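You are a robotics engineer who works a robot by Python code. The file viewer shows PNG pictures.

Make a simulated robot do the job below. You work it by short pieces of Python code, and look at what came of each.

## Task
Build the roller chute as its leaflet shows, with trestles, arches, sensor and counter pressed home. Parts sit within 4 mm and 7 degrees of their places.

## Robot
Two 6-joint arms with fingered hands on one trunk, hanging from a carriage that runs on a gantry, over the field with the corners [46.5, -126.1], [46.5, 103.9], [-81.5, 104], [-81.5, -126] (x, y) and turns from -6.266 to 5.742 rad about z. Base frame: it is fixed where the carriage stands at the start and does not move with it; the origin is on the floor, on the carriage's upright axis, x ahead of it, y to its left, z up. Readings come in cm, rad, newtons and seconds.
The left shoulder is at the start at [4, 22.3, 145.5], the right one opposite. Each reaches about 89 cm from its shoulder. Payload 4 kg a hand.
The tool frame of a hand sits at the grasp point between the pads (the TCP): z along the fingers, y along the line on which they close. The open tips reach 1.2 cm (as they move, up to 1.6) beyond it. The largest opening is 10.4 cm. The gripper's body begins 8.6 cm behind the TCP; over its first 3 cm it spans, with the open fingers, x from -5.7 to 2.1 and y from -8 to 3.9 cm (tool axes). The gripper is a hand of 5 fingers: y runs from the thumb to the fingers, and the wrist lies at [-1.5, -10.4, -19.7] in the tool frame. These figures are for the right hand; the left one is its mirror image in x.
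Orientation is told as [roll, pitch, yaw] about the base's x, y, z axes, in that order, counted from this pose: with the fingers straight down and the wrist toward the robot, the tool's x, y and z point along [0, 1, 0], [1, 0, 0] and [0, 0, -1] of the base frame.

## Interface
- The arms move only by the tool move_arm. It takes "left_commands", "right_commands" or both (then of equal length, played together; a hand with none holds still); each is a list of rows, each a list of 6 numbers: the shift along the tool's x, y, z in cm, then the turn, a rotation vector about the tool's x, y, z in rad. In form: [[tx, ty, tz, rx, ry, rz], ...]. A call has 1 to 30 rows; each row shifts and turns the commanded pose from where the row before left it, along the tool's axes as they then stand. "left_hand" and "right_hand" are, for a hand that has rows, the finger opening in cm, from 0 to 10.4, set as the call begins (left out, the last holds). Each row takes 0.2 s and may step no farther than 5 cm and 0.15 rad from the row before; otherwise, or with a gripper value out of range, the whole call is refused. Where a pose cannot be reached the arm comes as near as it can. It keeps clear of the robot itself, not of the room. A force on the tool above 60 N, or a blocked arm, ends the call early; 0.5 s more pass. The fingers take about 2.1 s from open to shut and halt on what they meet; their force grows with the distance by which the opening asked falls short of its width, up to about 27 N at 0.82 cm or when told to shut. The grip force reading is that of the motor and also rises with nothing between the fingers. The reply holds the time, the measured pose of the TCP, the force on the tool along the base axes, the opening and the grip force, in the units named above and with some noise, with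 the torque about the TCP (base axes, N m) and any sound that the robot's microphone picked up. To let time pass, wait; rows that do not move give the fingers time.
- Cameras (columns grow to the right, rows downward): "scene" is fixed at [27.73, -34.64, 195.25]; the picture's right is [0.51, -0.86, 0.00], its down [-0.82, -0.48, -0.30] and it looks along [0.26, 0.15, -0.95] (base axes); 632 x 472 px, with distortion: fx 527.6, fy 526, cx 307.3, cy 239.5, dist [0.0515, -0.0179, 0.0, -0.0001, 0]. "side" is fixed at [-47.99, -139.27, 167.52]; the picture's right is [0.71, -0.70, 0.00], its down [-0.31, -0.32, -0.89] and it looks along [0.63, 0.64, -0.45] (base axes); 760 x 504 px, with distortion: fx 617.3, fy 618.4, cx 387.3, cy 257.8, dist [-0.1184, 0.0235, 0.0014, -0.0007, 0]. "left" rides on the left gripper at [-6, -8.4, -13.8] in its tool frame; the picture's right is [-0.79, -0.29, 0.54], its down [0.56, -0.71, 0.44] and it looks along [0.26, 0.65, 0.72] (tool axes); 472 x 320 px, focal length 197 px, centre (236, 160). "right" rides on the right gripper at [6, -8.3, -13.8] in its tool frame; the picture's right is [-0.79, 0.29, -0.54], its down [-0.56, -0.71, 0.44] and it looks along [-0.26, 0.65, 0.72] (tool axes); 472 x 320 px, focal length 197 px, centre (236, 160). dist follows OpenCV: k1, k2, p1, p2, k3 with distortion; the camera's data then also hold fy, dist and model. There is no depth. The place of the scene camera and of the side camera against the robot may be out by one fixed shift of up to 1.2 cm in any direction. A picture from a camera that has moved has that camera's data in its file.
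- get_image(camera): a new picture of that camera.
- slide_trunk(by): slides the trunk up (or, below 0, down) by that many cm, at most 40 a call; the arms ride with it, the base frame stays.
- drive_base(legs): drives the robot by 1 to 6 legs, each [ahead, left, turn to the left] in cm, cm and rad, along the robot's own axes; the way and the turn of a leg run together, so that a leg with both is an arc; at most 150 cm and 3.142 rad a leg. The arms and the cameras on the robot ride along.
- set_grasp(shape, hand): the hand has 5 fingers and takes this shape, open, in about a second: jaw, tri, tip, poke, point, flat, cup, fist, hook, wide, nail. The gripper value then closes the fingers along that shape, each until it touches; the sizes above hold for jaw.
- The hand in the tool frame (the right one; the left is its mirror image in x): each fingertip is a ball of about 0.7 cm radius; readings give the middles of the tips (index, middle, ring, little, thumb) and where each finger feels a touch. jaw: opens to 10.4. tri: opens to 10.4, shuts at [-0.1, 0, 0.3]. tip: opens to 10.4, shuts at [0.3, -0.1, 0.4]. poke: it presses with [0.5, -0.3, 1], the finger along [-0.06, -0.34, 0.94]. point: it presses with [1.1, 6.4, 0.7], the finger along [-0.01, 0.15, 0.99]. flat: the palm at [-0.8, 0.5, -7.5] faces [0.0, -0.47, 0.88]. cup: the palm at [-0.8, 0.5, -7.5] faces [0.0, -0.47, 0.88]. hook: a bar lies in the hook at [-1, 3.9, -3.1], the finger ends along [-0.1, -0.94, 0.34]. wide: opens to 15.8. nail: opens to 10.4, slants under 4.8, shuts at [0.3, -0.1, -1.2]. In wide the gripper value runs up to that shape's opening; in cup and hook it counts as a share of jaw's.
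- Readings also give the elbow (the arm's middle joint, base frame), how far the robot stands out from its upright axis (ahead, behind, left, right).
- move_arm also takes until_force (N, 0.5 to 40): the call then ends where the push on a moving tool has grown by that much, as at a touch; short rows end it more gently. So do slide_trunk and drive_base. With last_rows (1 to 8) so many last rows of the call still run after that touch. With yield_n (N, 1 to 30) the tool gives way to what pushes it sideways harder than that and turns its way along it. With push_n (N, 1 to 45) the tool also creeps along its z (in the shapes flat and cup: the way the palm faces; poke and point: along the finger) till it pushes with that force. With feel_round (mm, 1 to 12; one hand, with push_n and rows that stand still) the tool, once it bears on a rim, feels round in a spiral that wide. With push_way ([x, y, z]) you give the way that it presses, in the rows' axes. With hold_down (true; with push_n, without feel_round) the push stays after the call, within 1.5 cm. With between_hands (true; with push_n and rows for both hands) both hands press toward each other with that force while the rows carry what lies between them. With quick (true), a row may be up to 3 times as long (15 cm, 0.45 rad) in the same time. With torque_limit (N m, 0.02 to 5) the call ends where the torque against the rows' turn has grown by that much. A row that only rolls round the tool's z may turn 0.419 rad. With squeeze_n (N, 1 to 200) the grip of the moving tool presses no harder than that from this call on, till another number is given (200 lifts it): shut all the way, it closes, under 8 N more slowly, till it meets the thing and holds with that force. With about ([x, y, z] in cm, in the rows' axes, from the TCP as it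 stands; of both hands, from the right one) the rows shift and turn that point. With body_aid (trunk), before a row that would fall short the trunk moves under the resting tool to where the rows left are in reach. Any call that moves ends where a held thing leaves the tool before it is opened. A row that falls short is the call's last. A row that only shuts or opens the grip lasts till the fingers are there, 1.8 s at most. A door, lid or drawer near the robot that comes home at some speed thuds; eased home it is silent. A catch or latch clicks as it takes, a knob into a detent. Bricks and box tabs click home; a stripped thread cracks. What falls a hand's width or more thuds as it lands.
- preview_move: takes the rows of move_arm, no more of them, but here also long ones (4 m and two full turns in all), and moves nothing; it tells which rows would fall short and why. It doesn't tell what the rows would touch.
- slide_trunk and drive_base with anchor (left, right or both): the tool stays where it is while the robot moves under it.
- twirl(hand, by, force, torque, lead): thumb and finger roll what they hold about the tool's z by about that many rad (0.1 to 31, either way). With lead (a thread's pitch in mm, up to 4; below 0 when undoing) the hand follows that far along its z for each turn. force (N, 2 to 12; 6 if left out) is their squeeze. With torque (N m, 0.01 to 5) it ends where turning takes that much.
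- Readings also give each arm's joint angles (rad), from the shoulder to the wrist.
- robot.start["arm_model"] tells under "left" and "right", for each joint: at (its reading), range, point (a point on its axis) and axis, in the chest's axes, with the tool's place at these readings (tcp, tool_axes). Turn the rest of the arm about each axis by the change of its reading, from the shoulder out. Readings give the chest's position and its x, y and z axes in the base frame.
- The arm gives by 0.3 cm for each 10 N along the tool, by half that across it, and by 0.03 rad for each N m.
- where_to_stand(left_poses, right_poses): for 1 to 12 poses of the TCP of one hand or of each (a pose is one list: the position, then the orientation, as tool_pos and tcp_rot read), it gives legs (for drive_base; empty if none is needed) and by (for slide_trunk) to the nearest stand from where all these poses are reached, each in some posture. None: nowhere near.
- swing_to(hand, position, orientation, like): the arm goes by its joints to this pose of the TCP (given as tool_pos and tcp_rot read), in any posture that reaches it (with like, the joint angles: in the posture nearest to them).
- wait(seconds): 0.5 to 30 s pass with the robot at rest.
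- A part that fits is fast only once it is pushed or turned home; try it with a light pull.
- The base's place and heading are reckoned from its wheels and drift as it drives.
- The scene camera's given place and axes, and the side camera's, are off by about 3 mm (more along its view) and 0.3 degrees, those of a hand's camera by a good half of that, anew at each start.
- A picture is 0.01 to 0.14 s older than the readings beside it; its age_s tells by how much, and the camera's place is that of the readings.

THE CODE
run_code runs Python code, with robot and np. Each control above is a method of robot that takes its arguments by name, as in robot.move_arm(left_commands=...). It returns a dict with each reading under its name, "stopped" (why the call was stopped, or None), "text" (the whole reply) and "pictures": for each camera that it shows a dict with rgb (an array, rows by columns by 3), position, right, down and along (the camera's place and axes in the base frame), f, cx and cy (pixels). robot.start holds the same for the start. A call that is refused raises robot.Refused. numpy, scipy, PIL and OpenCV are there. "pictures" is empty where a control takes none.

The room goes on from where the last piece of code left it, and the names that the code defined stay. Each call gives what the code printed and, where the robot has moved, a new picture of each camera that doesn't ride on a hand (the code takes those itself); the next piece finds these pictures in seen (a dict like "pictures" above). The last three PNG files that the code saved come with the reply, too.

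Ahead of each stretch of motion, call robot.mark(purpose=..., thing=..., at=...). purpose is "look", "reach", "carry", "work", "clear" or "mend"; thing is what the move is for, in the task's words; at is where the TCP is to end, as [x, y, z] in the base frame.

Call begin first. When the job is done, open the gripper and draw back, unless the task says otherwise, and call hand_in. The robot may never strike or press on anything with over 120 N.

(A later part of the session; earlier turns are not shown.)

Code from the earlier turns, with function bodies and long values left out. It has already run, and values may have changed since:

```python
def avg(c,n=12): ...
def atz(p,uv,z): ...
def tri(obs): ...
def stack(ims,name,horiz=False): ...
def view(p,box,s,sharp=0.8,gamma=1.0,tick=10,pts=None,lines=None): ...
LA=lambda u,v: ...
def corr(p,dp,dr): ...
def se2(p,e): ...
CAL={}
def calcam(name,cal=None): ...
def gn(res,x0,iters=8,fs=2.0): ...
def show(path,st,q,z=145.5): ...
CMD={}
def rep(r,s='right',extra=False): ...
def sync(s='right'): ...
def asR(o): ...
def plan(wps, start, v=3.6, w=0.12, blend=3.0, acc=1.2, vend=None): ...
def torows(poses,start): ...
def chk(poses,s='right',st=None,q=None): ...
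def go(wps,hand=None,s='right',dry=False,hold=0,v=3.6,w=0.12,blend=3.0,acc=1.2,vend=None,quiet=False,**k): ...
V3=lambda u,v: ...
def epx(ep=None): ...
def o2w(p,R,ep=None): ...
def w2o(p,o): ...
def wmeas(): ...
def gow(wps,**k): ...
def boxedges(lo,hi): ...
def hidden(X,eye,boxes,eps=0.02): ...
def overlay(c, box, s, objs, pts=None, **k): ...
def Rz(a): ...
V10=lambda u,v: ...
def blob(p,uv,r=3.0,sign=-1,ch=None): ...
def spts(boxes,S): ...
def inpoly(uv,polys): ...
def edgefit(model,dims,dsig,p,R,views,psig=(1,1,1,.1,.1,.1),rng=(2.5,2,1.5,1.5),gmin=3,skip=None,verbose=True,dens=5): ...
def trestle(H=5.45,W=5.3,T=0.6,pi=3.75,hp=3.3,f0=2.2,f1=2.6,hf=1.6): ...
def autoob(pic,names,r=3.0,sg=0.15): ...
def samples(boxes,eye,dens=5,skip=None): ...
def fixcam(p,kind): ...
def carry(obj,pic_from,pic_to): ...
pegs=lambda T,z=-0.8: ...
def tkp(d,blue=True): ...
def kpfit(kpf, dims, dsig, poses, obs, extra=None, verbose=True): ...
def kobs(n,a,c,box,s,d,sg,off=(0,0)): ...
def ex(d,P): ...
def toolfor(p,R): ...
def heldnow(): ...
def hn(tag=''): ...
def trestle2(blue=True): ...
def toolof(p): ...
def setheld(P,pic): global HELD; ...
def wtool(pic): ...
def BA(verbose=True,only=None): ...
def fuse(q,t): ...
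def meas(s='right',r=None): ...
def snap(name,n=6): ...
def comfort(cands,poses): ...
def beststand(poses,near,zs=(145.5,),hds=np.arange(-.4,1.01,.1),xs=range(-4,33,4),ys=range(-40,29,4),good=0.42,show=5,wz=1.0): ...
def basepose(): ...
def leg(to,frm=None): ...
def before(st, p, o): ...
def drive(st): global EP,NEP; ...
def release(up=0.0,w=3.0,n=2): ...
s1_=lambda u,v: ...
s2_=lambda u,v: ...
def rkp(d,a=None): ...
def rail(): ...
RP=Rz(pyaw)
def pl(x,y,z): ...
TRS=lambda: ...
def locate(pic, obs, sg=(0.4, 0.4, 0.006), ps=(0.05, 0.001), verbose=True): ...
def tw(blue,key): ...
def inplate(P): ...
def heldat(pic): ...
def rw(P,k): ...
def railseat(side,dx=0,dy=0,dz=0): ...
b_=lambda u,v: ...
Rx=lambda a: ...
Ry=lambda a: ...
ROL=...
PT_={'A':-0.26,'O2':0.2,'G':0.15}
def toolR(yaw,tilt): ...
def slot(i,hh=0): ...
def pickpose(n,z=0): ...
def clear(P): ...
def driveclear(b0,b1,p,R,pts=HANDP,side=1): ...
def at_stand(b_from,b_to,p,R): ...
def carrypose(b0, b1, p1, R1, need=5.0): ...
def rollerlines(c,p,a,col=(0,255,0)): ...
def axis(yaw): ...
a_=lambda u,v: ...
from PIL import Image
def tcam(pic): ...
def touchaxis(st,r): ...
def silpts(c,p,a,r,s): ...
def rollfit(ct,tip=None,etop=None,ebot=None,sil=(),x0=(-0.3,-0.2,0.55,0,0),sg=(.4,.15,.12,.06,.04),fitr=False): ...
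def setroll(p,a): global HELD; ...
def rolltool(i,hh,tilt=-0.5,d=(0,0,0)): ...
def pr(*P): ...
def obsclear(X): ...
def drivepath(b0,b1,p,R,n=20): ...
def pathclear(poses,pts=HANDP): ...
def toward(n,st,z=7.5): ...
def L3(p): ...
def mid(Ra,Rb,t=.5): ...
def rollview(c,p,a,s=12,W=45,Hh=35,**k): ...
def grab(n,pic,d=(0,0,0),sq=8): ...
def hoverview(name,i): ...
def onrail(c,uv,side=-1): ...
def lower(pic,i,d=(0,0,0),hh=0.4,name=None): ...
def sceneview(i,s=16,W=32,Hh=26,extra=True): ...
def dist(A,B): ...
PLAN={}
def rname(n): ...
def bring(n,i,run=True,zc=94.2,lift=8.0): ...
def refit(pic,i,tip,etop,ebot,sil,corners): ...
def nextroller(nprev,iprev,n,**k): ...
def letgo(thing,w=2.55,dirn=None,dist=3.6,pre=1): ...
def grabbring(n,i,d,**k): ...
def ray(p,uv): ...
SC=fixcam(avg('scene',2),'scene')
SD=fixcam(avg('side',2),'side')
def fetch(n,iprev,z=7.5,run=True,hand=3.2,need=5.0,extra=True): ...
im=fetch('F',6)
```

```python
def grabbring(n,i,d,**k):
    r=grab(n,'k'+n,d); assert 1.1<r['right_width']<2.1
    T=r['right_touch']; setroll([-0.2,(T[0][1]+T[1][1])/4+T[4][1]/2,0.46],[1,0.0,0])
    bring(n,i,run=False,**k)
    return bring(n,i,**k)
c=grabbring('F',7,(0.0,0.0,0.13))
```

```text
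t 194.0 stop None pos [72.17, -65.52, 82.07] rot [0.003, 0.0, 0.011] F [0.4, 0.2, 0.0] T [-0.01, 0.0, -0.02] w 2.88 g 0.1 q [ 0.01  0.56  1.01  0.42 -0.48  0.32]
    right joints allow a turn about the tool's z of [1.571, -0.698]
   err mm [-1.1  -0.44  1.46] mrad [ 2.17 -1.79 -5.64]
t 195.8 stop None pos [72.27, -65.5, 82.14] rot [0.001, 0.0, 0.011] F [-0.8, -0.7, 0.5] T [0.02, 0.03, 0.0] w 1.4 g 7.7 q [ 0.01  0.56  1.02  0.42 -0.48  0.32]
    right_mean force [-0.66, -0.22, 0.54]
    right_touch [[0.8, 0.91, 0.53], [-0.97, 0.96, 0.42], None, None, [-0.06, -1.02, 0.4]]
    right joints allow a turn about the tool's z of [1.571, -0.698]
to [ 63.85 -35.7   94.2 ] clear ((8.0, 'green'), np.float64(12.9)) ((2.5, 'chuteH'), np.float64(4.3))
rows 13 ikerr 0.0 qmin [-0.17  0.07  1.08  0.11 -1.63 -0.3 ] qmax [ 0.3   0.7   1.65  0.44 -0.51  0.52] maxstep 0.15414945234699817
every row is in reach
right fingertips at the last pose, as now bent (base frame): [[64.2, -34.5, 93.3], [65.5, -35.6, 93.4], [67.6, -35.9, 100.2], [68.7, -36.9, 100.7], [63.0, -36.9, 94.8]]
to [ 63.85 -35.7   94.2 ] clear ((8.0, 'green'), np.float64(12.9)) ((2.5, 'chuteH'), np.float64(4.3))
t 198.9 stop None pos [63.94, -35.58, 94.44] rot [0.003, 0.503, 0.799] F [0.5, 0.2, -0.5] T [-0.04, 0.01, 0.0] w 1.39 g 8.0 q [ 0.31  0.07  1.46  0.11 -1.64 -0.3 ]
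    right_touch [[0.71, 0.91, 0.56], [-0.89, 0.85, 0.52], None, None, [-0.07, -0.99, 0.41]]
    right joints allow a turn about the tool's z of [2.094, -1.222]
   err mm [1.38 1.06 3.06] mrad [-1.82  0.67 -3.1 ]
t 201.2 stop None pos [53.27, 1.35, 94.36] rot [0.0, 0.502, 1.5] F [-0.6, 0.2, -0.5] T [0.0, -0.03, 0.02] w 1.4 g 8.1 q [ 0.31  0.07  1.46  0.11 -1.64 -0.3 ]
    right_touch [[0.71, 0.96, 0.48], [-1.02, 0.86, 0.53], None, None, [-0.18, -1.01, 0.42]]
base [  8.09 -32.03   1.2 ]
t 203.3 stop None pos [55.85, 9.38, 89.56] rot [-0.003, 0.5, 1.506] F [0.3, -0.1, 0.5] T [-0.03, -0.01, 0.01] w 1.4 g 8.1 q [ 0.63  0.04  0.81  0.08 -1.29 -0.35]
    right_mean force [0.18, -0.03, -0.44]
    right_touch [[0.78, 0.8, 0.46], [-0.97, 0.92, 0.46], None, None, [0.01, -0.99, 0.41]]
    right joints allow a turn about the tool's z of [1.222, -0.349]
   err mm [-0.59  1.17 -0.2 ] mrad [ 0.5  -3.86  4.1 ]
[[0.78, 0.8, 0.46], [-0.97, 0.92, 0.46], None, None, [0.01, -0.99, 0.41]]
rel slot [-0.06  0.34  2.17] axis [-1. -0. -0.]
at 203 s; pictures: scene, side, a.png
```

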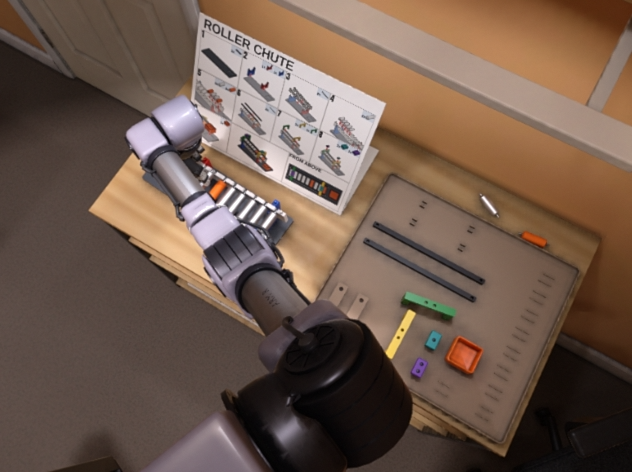

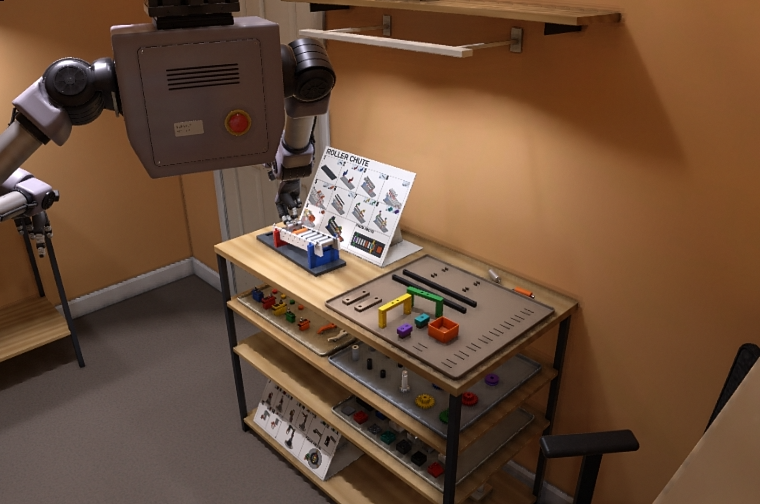

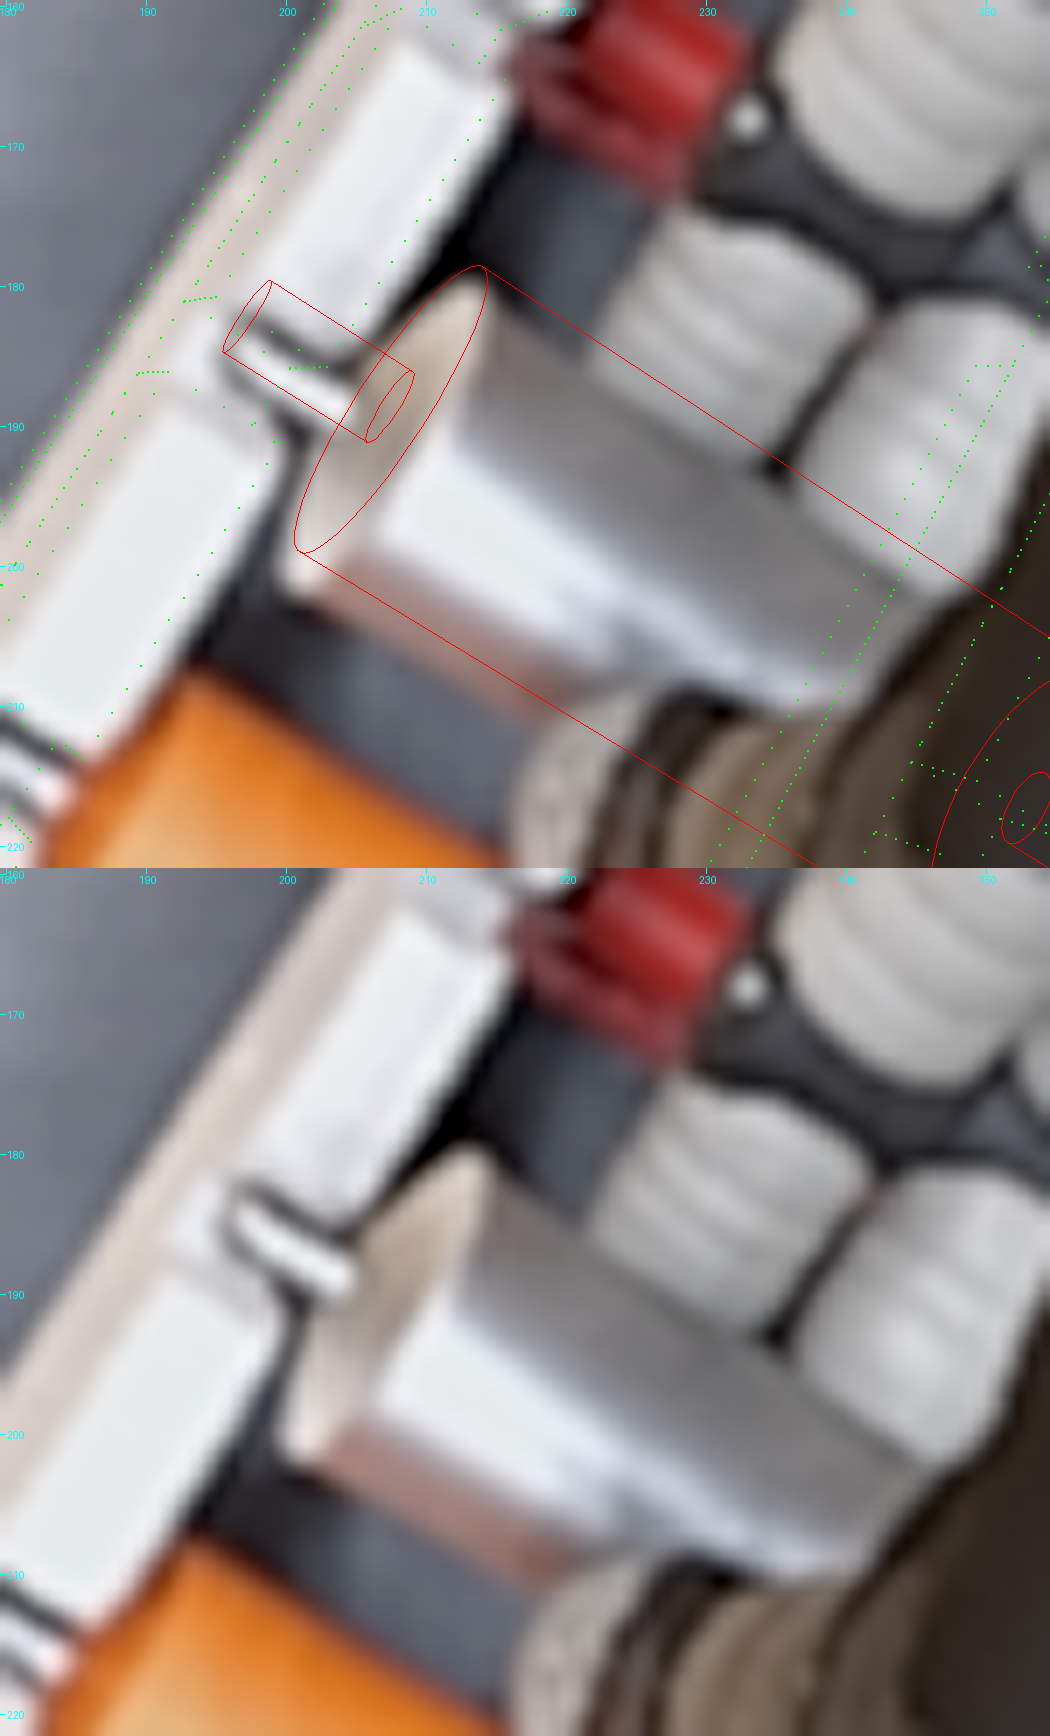

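```python
d=refit('F2',7,(196,184),(214.3,180),(199.7,201.7),[(221,185.3),(235,194.5),(246,202.3),(204,203),(217,211)],[(216.7,166),(200,192.3),(191.5,188),(185.8,213.5)])
c=lower('F2',7,d+[-0.05,-0.02,0],hh=0.4); sceneview(7,s=10)
view(c,(180,160,255,222),10,gamma=0.8).save('a.png')
```

```text
centre [-0.21 -0.21  0.49] axis [ 1.  0. -0.] r 1.0 pl 3.52 res [ 0.7 -0.1 -1.1  0.4  0.5 -0.9  0.1 -0.  -0.9 -0.3 -0.1]
corners [[0.55, 7.9, -0.28], [0.52, 6.88, -0.35], [-0.34, 6.85, -0.42], [0.44, 6.11, 0.31]] d [0.08 0.  ] [0.04 0.06]
rel slot [-0.05  0.17  2.23] axis [-1. -0. -0.]
t 204.8 stop None pos [55.92, 9.08, 87.66] rot [-0.003, 0.5, 1.506] F [0.6, 1.1, -0.6] T [-0.03, -0.01, 0.0] w 1.39 g 7.7 q [ 0.65  0.04  0.7   0.08 -1.22 -0.36]
    right_touch [[0.65, 0.92, 0.43], [-0.98, 0.85, 0.52], None, None, [0.02, -1.04, 0.31]]
    right joints allow a turn about the tool's z of [1.047, -0.175]
   err mm [-0.21 -1.17  0.03] mrad [1.47 0.18 0.16]
rel slot [ 0.02 -0.1   0.4 ] axis [-1. -0.  0.]
at 205 s; pictures: scene, side, c.png, b.png, a.png
```

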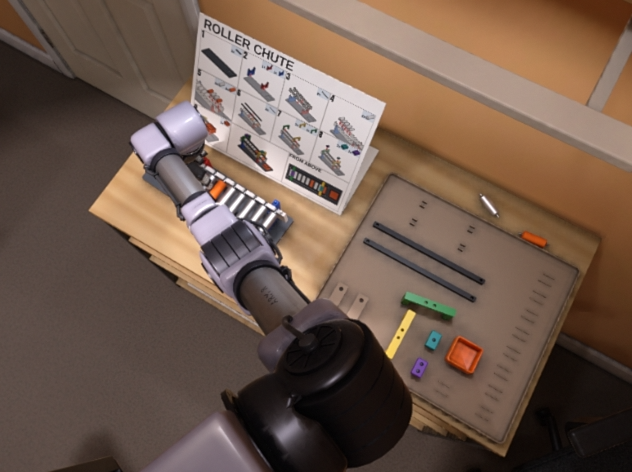

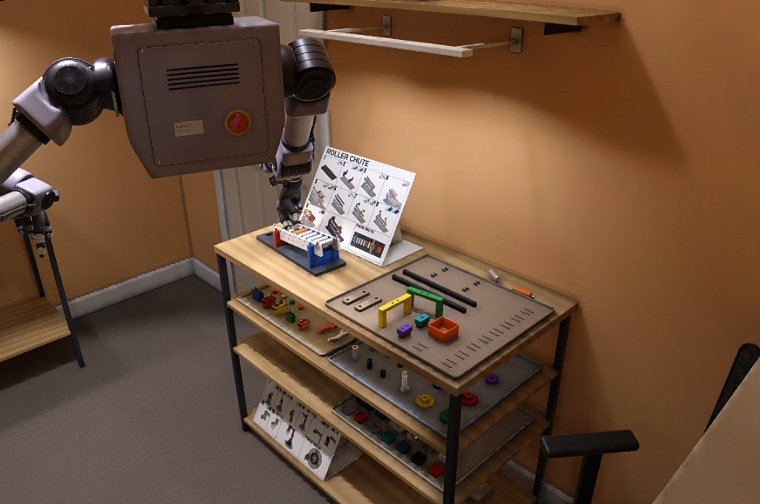

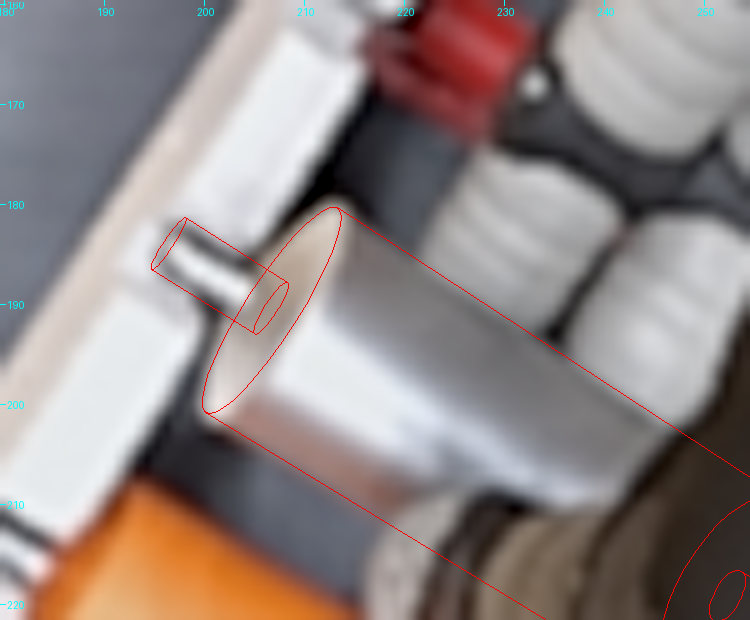

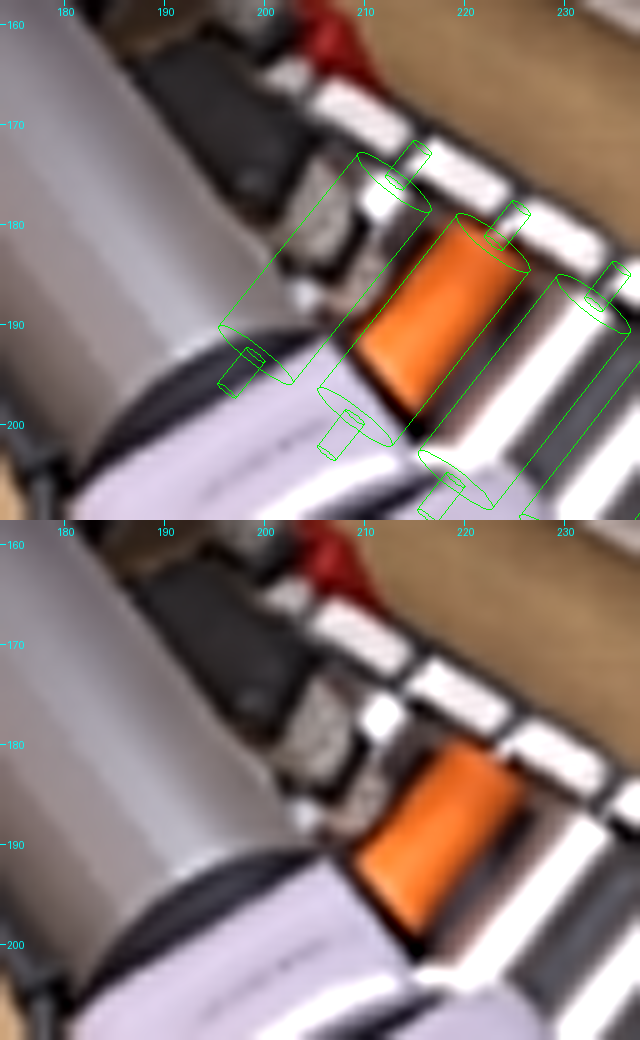

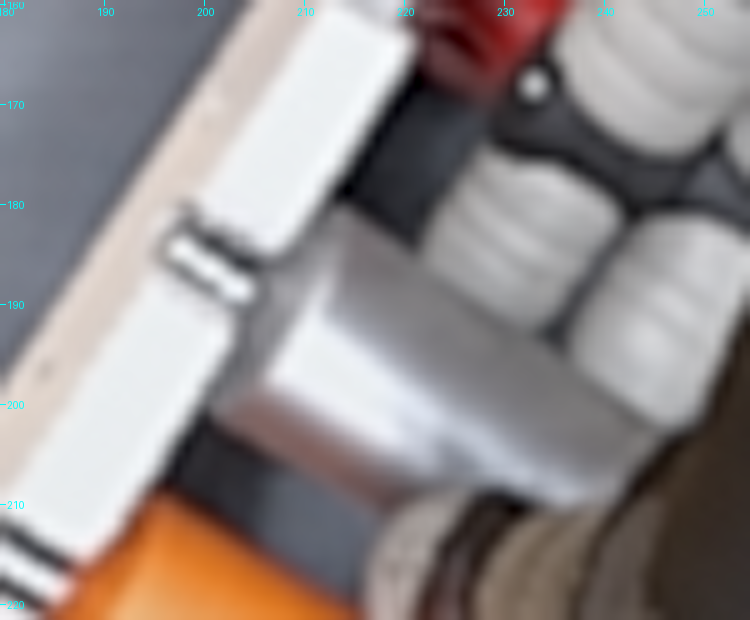

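```python
SC=fixcam(avg('scene',10),'scene'); SD=fixcam(avg('side',10),'side')
L=[]
for n in('G','O2'):
    x,y,zz,yw=ROL[n]; L+=rollerlines(SC,np.array([x,y,zz]),axis(yw))
L2=[(np.array([[X,y,80.15] for y in np.arange(-72,-20,2.)]),(255,0,0)) for X in(91.5,)]
view(SC,(440,160,632,300),6,lines=L+L2).save('a.png')
L3_=[(np.array([[X,y,0] for y in np.arange(-90,150,5.)]),col) for X,col in((88,(255,0,0)),(92,(0,255,0)),(96,(0,0,255)))]
stack([view(SD,(150,230,260,310),6,lines=L3_),view(SD,(470,424,580,504),6,gamma=.6,lines=L3_)],'b.png',True)
view(SC,(530,300,632,400),8,gamma=.6,lines=L3_).save('c.png')
```

```text
at 205 s; pictures: a.png, b.png, c.png
```

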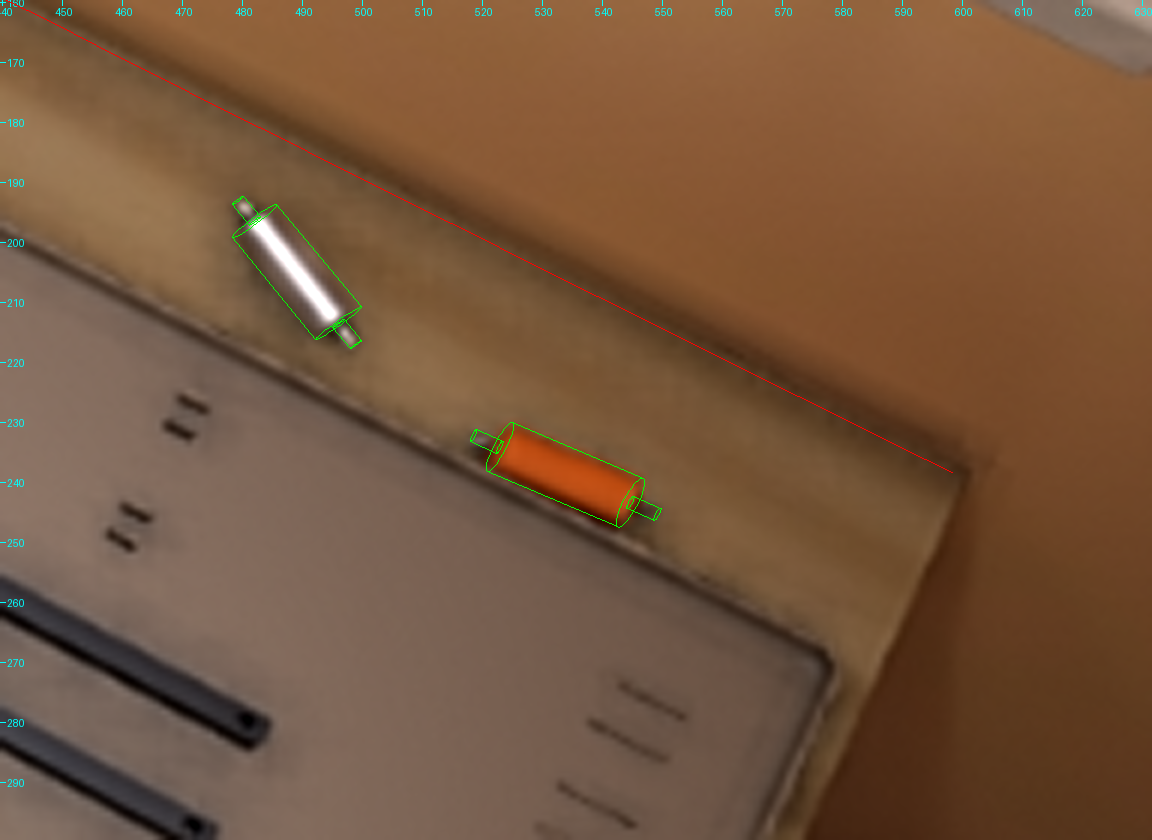

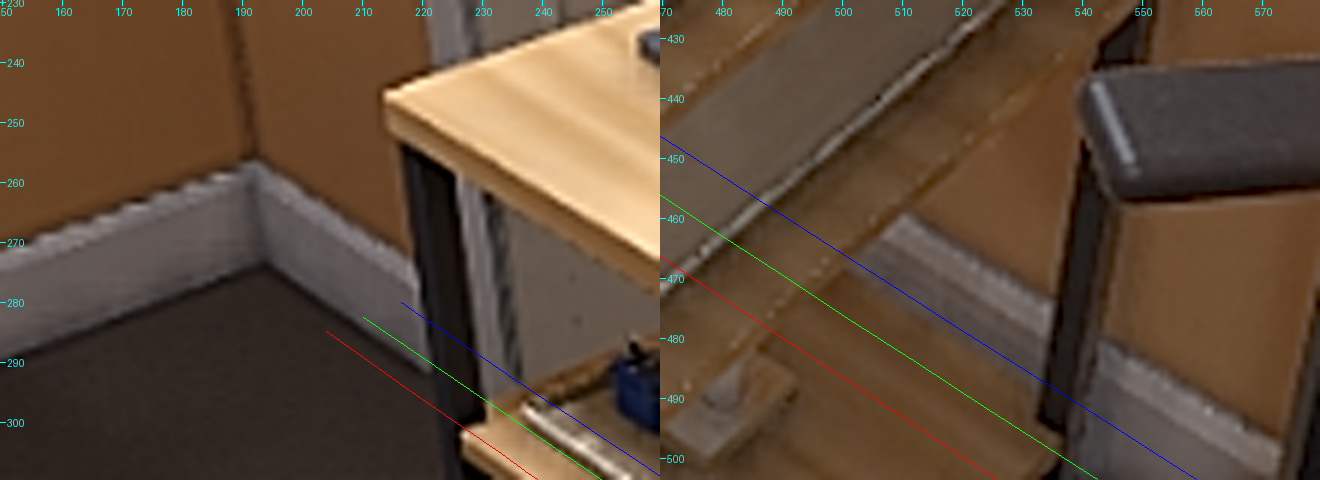

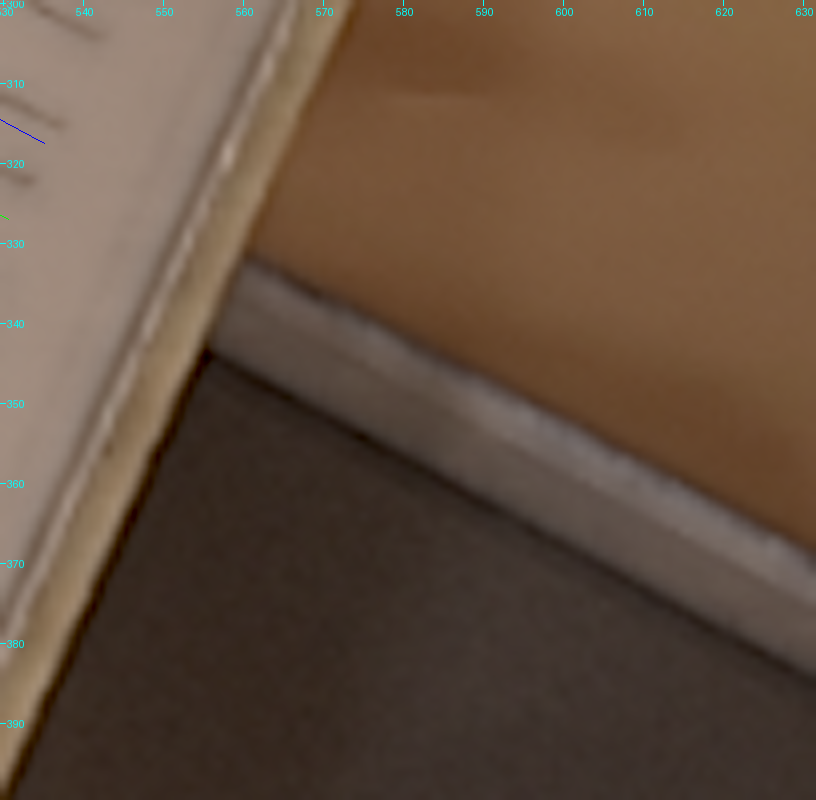

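```python
PT_['G']=0.17
letgo('silver roller'); c=snap('F4'); imA=rollview(c,slot(7,0),RP[:,0],s=7,W=60,Hh=40,gamma=0.8); imA.save('a.png')
p0,R0_=CMD['right']; pc,Rc=w2o(*pickpose('G',7.0))
wps=[(np.array([p0[0]+.3,p0[1]-6,94.0]),mid(R0_,Rc,.1)),(np.array([62,-25,94.3]),mid(R0_,Rc,.55)),(np.array([79,-42,91.5]),mid(R0_,Rc,.92)),(pc,Rc)]
P=plan(wps,CMD['right'],w=0.14,blend=[3,10,5]); print([(pathclear([q])[0][0],float(pathclear([q])[1])) for q in P]); go(wps,dry=True,w=0.14,blend=[3,10,5])
Q,e=chk(P+[w2o(*pickpose('G',0.25))]); print(Q[-3:])
```

```text
t 207.4 stop None pos [56.17, 10.18, 91.09] rot [-0.003, 0.5, 1.506] F [-0.6, 0.2, 0.2] T [0.04, 0.02, -0.02] w 2.44 g 0.1 q [ 0.65  0.04  0.81  0.07 -1.33 -0.34]
    right joints allow a turn about the tool's z of [1.222, -0.349]
[(1.5, 10.4), (2.4, 10.7), (3.4, 10.9), (2.3, 10.5), (2.0, 9.9), (2.0, 9.5), (1.9, 9.1), (1.9, 8.7), (3.9, 8.4), (6.7, 8.2), (9.6, 7.9), (12.6, 7.4), (13.2, 7.7), (12.9, 9.4), (13.6, 11.2), (14.3, 13.5), (15.0, 11.0), (16.4, 8.5), (18.3, 6.0), (20.3, 3.4), (21.8, 1.7), (22.6, 0.8)]
rows 22 ikerr 0.0 qmin [-0.85  0.04  0.92 -0.05 -1.52 -0.31] qmax [ 0.6   0.97  1.99  0.06 -0.8   2.13] maxstep 0.2187612023547747
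every row is in reach
right fingertips at the last pose, as now bent (base frame): [[88.2, -48.0, 88.5], [87.5, -49.6, 88.5], [83.6, -49.4, 93.9], [82.5, -50.6, 94.6], [84.4, -47.0, 88.0]]
[[-0.62  0.89  1.19 -0.   -0.83  2.08]
 [-0.58  0.87  1.13 -0.   -0.8   2.06]
 [-0.26  0.69  0.67 -0.24 -0.57  2.  ]]
at 207 s; pictures: scene, side, a.png
```

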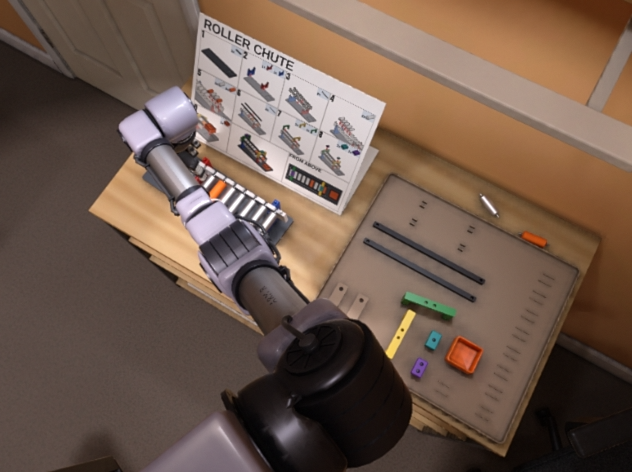

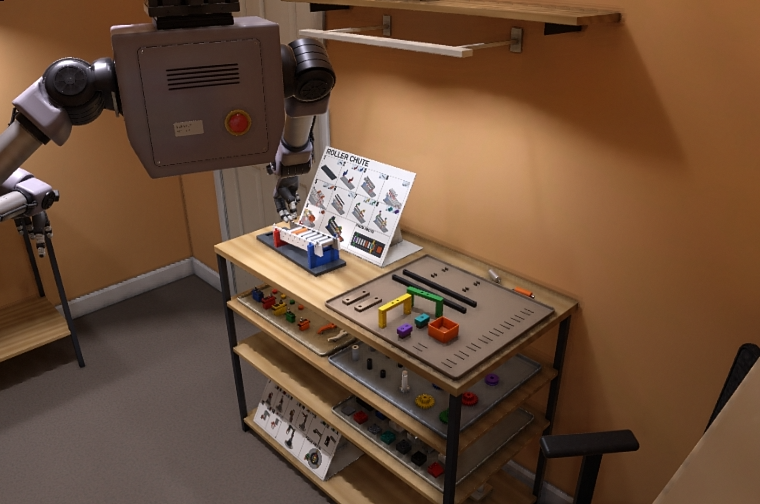

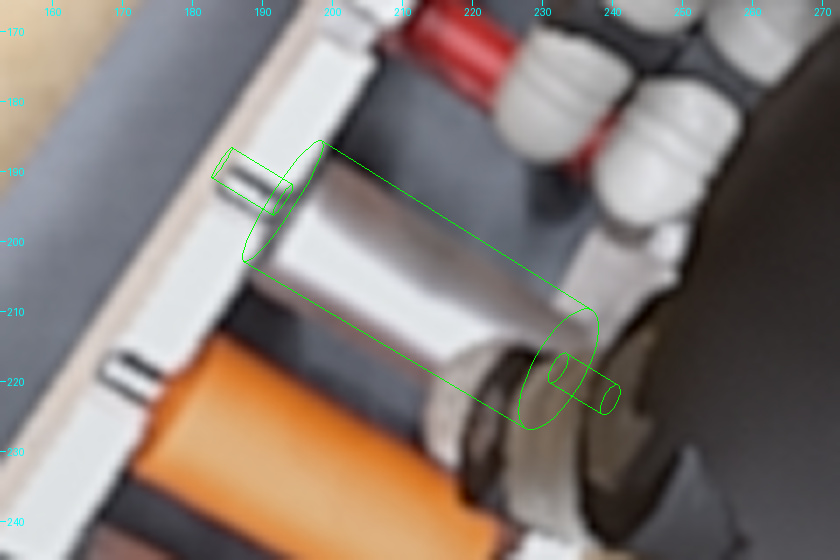

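```python
robot.mark(purpose='reach',thing='silver roller',at=L3(w2o(*pickpose('G'))[0]))
r=go(wps,hand=3.1,w=0.14,blend=[3,10,5],vend=0.6,hold=2)
c=snap('kG'); x,y,zz,yw=ROL['G']; print(wtool('kG')[0])
rollview(c,np.array([x,y,zz]),axis(yw),s=9,W=60,Hh=45,gamma=0.7).save('a.png')
SC=fixcam(avg('scene',6),'scene'); SD=fixcam(avg('side',6),'side')
stack([view(SC,(420,130,560,250),5),view(SD,(440,200,560,320),5)],'b.png',True)
sceneview(7,s=8); Image.open('b.png').save('c.png'); stack([view(SC,(420,130,560,250),5),view(SD,(440,200,560,320),5)],'b.png',True)
```

```text
t 212.4 stop None pos [86.03, -47.8, 88.6] rot [-0.003, -0.166, -0.459] F [1.1, 0.3, -0.4] T [-0.02, 0.02, -0.02] w 2.9 g 0.0 q [-0.6   0.88  1.14  0.01 -0.8   2.07]
    right_mean force [-0.23, -0.53, 0.08]
    right joints allow a turn about the tool's z of [1.222, -0.524]
   err mm [-1.63 -2.25  0.98] mrad [-1.44  1.96 -1.16]
[ 86.05 -47.87  88.61]
at 212 s; pictures: scene, side, a.png, c.png, b.png
```

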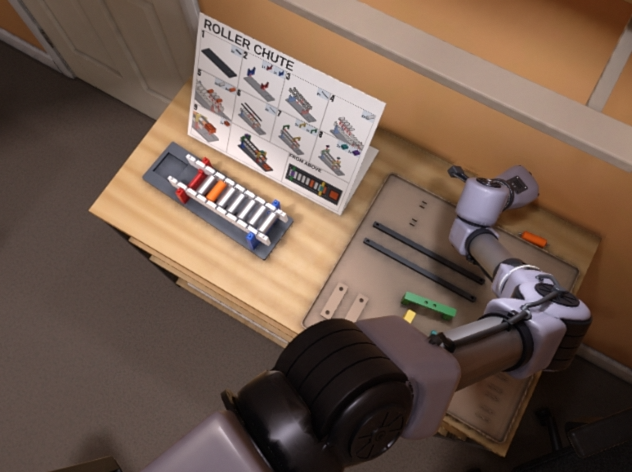

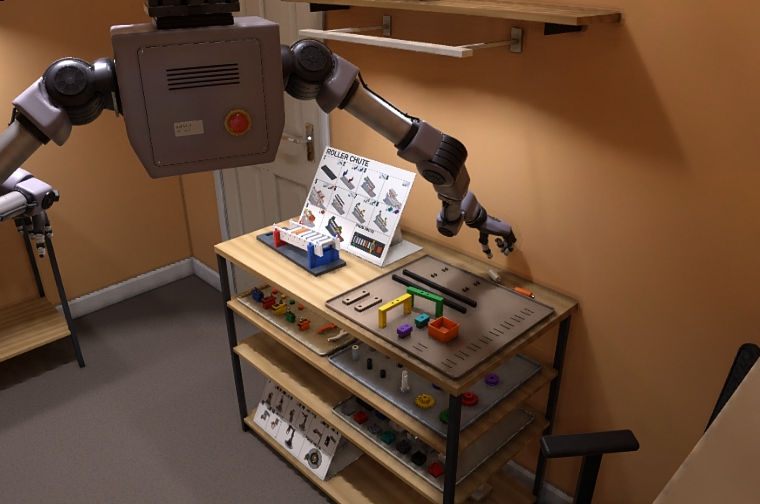

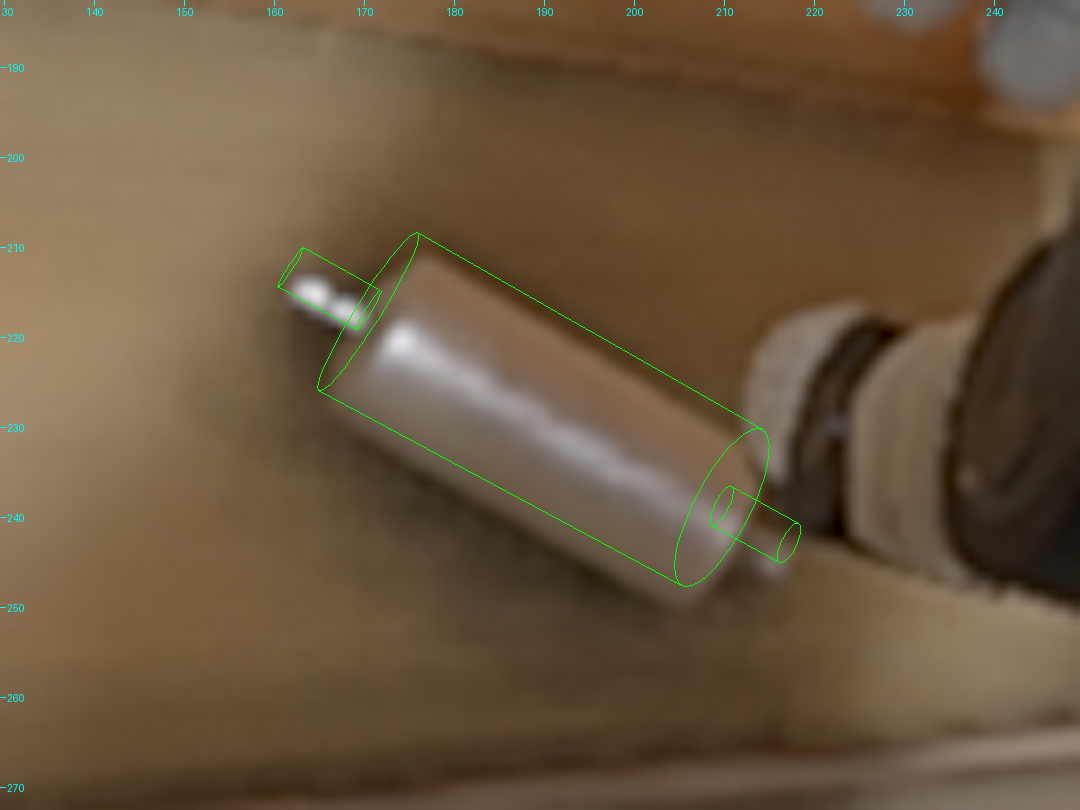

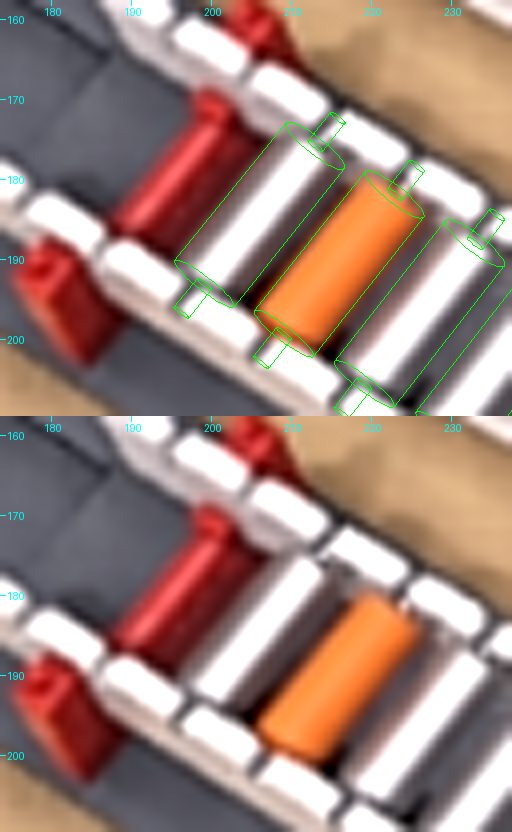

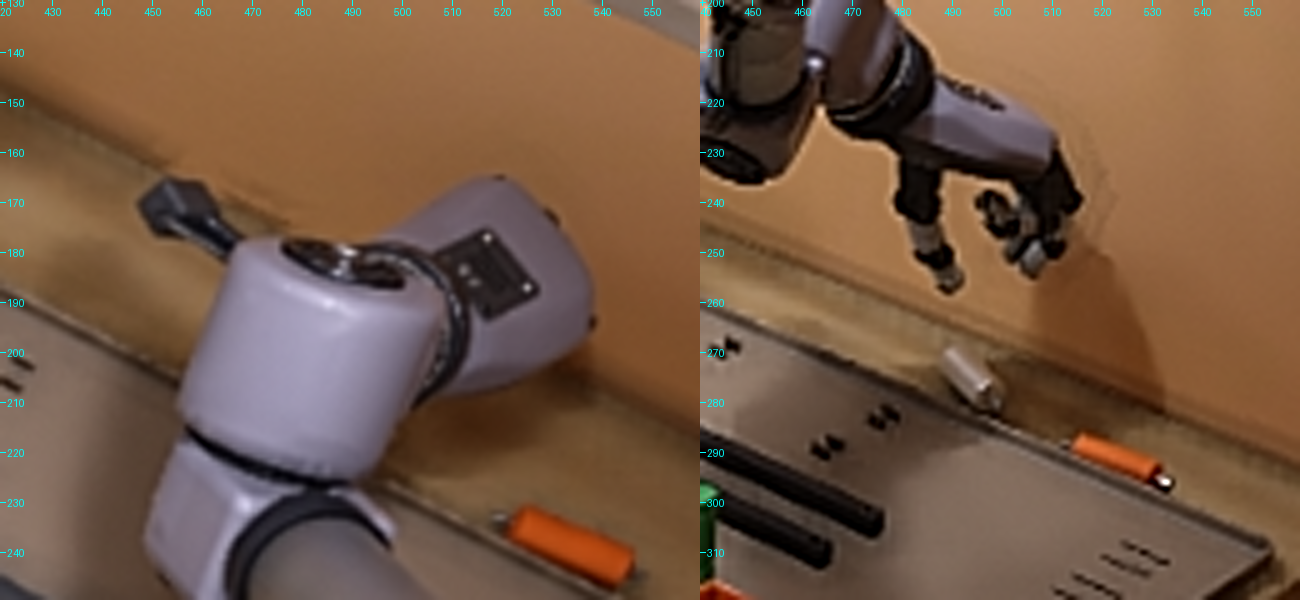

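```python
for st in([8,-32,1.2],[10,-27,1.2],[12,-28,1.2],[12,-28,1.1],[12,-24,1.1],[12,-24,1.0],[12,-20,1.0],[14,-22,1.0]): print(st,comfort(np.array([st+[145.5]]),pr(rolltool(8,0.4),rolltool(8,6),rolltool(9,0.4),rolltool(9,6),pickpose('O2'))).round(2))
r=grab('G','kG',(-0.23,0.115,0.15)); assert 1.1<r['right_width']<2.1
T=r['right_touch']; setroll([-0.2,(T[0][1]+T[1][1])/4+T[4][1]/2,0.52],[1,0.0,0])
```

```text
[8, -32, 1.2] [[-0.01  0.4  -0.12 -0.01 -0.12]]
[10, -27, 1.2] [[ 0.43  0.43  0.38  0.41 -0.15]]
[12, -28, 1.2] [[ 0.39  0.38  0.37  0.37 -0.04]]
[12, -28, 1.1] [[ 0.3   0.28 -0.14  0.27  0.08]]
[12, -24, 1.1] [[ 0.32  0.31  0.31  0.29 -0.12]]
[12, -24, 1.0] [[ 0.23  0.21  0.22  0.2  -0.08]]
[12, -20, 1.0] [[ 0.26  0.24  0.24  0.22 -0.2 ]]
[14, -22, 1.0] [[ 0.21  0.18  0.2   0.17 -0.04]]
t 214.5 stop None pos [86.21, -47.38, 81.86] rot [-0.003, -0.166, -0.459] F [-0.1, -0.2, 0.5] T [-0.03, 0.0, -0.02] w 2.9 g 0.0 q [-0.26  0.69  0.68 -0.24 -0.58  2.  ]
    right joints allow a turn about the tool's z of [0.524, -0.349]
   err mm [ 0.47 -1.61  0.35] mrad [-1.75  0.29 -2.69]
t 216.1 stop None pos [86.28, -47.34, 81.93] rot [-0.003, -0.166, -0.459] F [-0.4, 0.2, 1.3] T [0.01, 0.01, -0.03] w 1.44 g 8.5 q [-0.26  0.69  0.68 -0.23 -0.58  2.  ]
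    right_mean force [-0.06, -0.13, 0.54]
    right_touch [[0.71, 0.79, 0.41], [-1.0, 0.69, 0.52], None, None, [0.0, -1.18, 0.46]]
    right joints allow a turn about the tool's z of [0.524, -0.349]
at 216 s; pictures: scene, side
```

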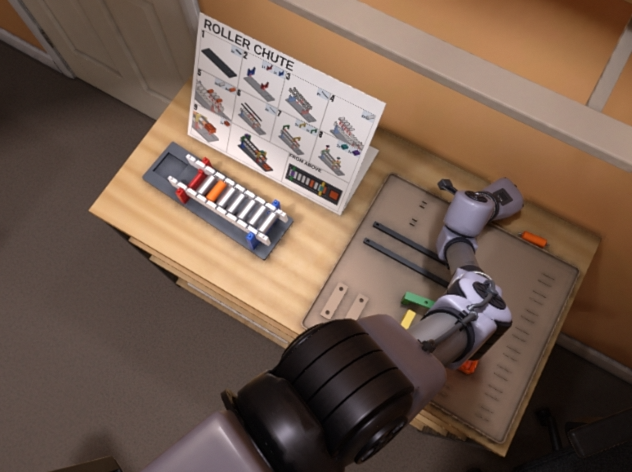

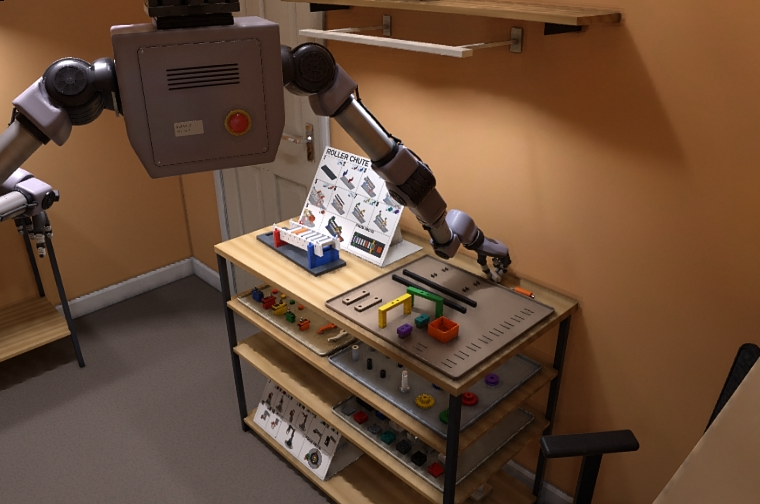

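```python
def bring2(n,i,vias,st,zc=94.2,run=True,blend=(4,10)):
    st=np.array(st,float); b0=basepose(); p0,R0_=CMD['right']; P1=w2o(*rolltool(i,2.2))
    pc,Rc=carrypose(b0,st,np.array([P1[0][0],P1[0][1]-0.5,zc-1]),P1[1],need=4); pc[2]=zc
    wps=[(np.array(v[:3],float),mid(R0_,Rc,v[3])) for v in vias]+[(pc,Rc)]
    poses=plan(wps,CMD['right'],w=0.14,blend=list(blend)); print([(pathclear([q])[0][0],float(pathclear([q])[1])) for q in poses])
    cl=pathclear(poses[5:]); cd=pathclear(drivepath(b0,st,pc,Rc)); print('to',pc,'clear',cl,cd); go(wps,dry=True,w=0.14,blend=list(blend))
    if not run: return
    assert cl[0][0]>1.4 and cd[0][0]>1.2 and cl[1]>3 and cd[1]>3
    robot.mark(purpose='carry',thing=rname(n),at=L3(w2o(*rolltool(i,0.5))[0]))
    go(wps,w=0.14,blend=list(blend)); drive(st)
    p0=CMD['right'][0]; wps=[P1] if np.linalg.norm((p0-P1[0])[:2])<1.5 else [(np.r_[P1[0][:2],zc-1.5],P1[1]),P1]
    r=go(wps,hold=2,v=2.2,acc=0.9,vend=0.6); print(r.get('right_touch'))
    return hoverview(n+'2',i)
p0=CMD['right'][0]
c=bring2('G',8,[np.r_[p0+[-1.5,0.3,7.5],0.03],(61,-26,94.4,0.55)],(10,-27,1.2))
```

```text
[(18.7, 1.2), (20.5, 1.6), (20.4, 2.9), (18.6, 5.3), (16.5, 7.9), (14.8, 10.6), (13.8, 13.2), (13.4, 11.7), (12.7, 9.8), (12.6, 8.4), (13.7, 8.3), (10.8, 8.6), (7.5, 8.5), (5.2, 9.0), (2.9, 9.4), (2.2, 9.9), (2.3, 10.5), (2.3, 11.1), (2.4, 11.7), (3.5, 12.5), (4.0, 13.0), (4.0, 13.3)]
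to [54.33  6.66 94.2 ] clear ((2.2, 'chuteH'), np.float64(8.3)) ((4.0, 'chuteM'), np.float64(11.7))
rows 22 ikerr 0.0 qmin [-0.89  0.04  0.81 -0.19 -1.57 -0.32] qmax [ 0.48  1.    2.03  0.13 -0.64  2.07] maxstep 0.23677009725692066
every row is in reach
right fingertips at the last pose, as now bent (base frame): [[53.9, 7.6, 93.1], [55.5, 7.4, 93.2], [57.2, 8.8, 99.8], [58.8, 8.8, 100.4], [54.4, 5.1, 94.6]]
t 217.2 stop stopped in row 4 (right hand): the held thing left the tool; the commanded pose is now the measured one pos [85.6, -47.26, 84.75] rot [-0.011, -0.17, -0.44] F [-0.3, -0.6, 1.6] T [0.02, 0.04, 0.01] w 0.07 g 0.1 q [-0.43  0.76  0.95 -0.12 -0.71  2.  ]
    right joints allow a turn about the tool's z of [1.047, -0.524]
    stopped in row 4 (right hand) the held thing left the tool; the commanded pose is now the measured one
t 218.8 stop None pos [87.67, -42.22, 84.69] rot [-0.009, -0.17, -0.44] F [0.4, 0.0, 0.6] T [-0.01, 0.03, -0.01] w 0.02 g 8.3 q [-0.43  0.76  0.94 -0.12 -0.71  2.  ]
base [  9.97 -26.97   1.2 ]
t 225.5 stop None pos [56.17, 12.13, 91.35] rot [-0.004, 0.5, 1.504] F [-0.2, 0.2, -0.1] T [0.04, -0.03, -0.03] w 0.02 g 7.8 q [ 0.5   0.03  1.08  0.07 -1.44 -0.32]
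    right joints allow a turn about the tool's z of [1.571, -0.698]
t 226.7 stop None pos [56.23, 12.14, 89.26] rot [-0.004, 0.5, 1.502] F [0.3, -0.9, -1.5] T [0.0, 0.0, 0.05] w 0.02 g 7.5 q [ 0.51  0.03  0.99  0.07 -1.36 -0.33]
    right_mean force [-0.08, 0.43, -0.29]
    right joints allow a turn about the tool's z of [1.396, -0.524]
   err mm [ 0.41 -1.45  0.04] mrad [ 0.85 -3.21 -3.14]
None
rel slot [0.05 0.08 2.19] axis [-1.  0. -0.]
at 227 s; pictures: scene, side, a.png
```

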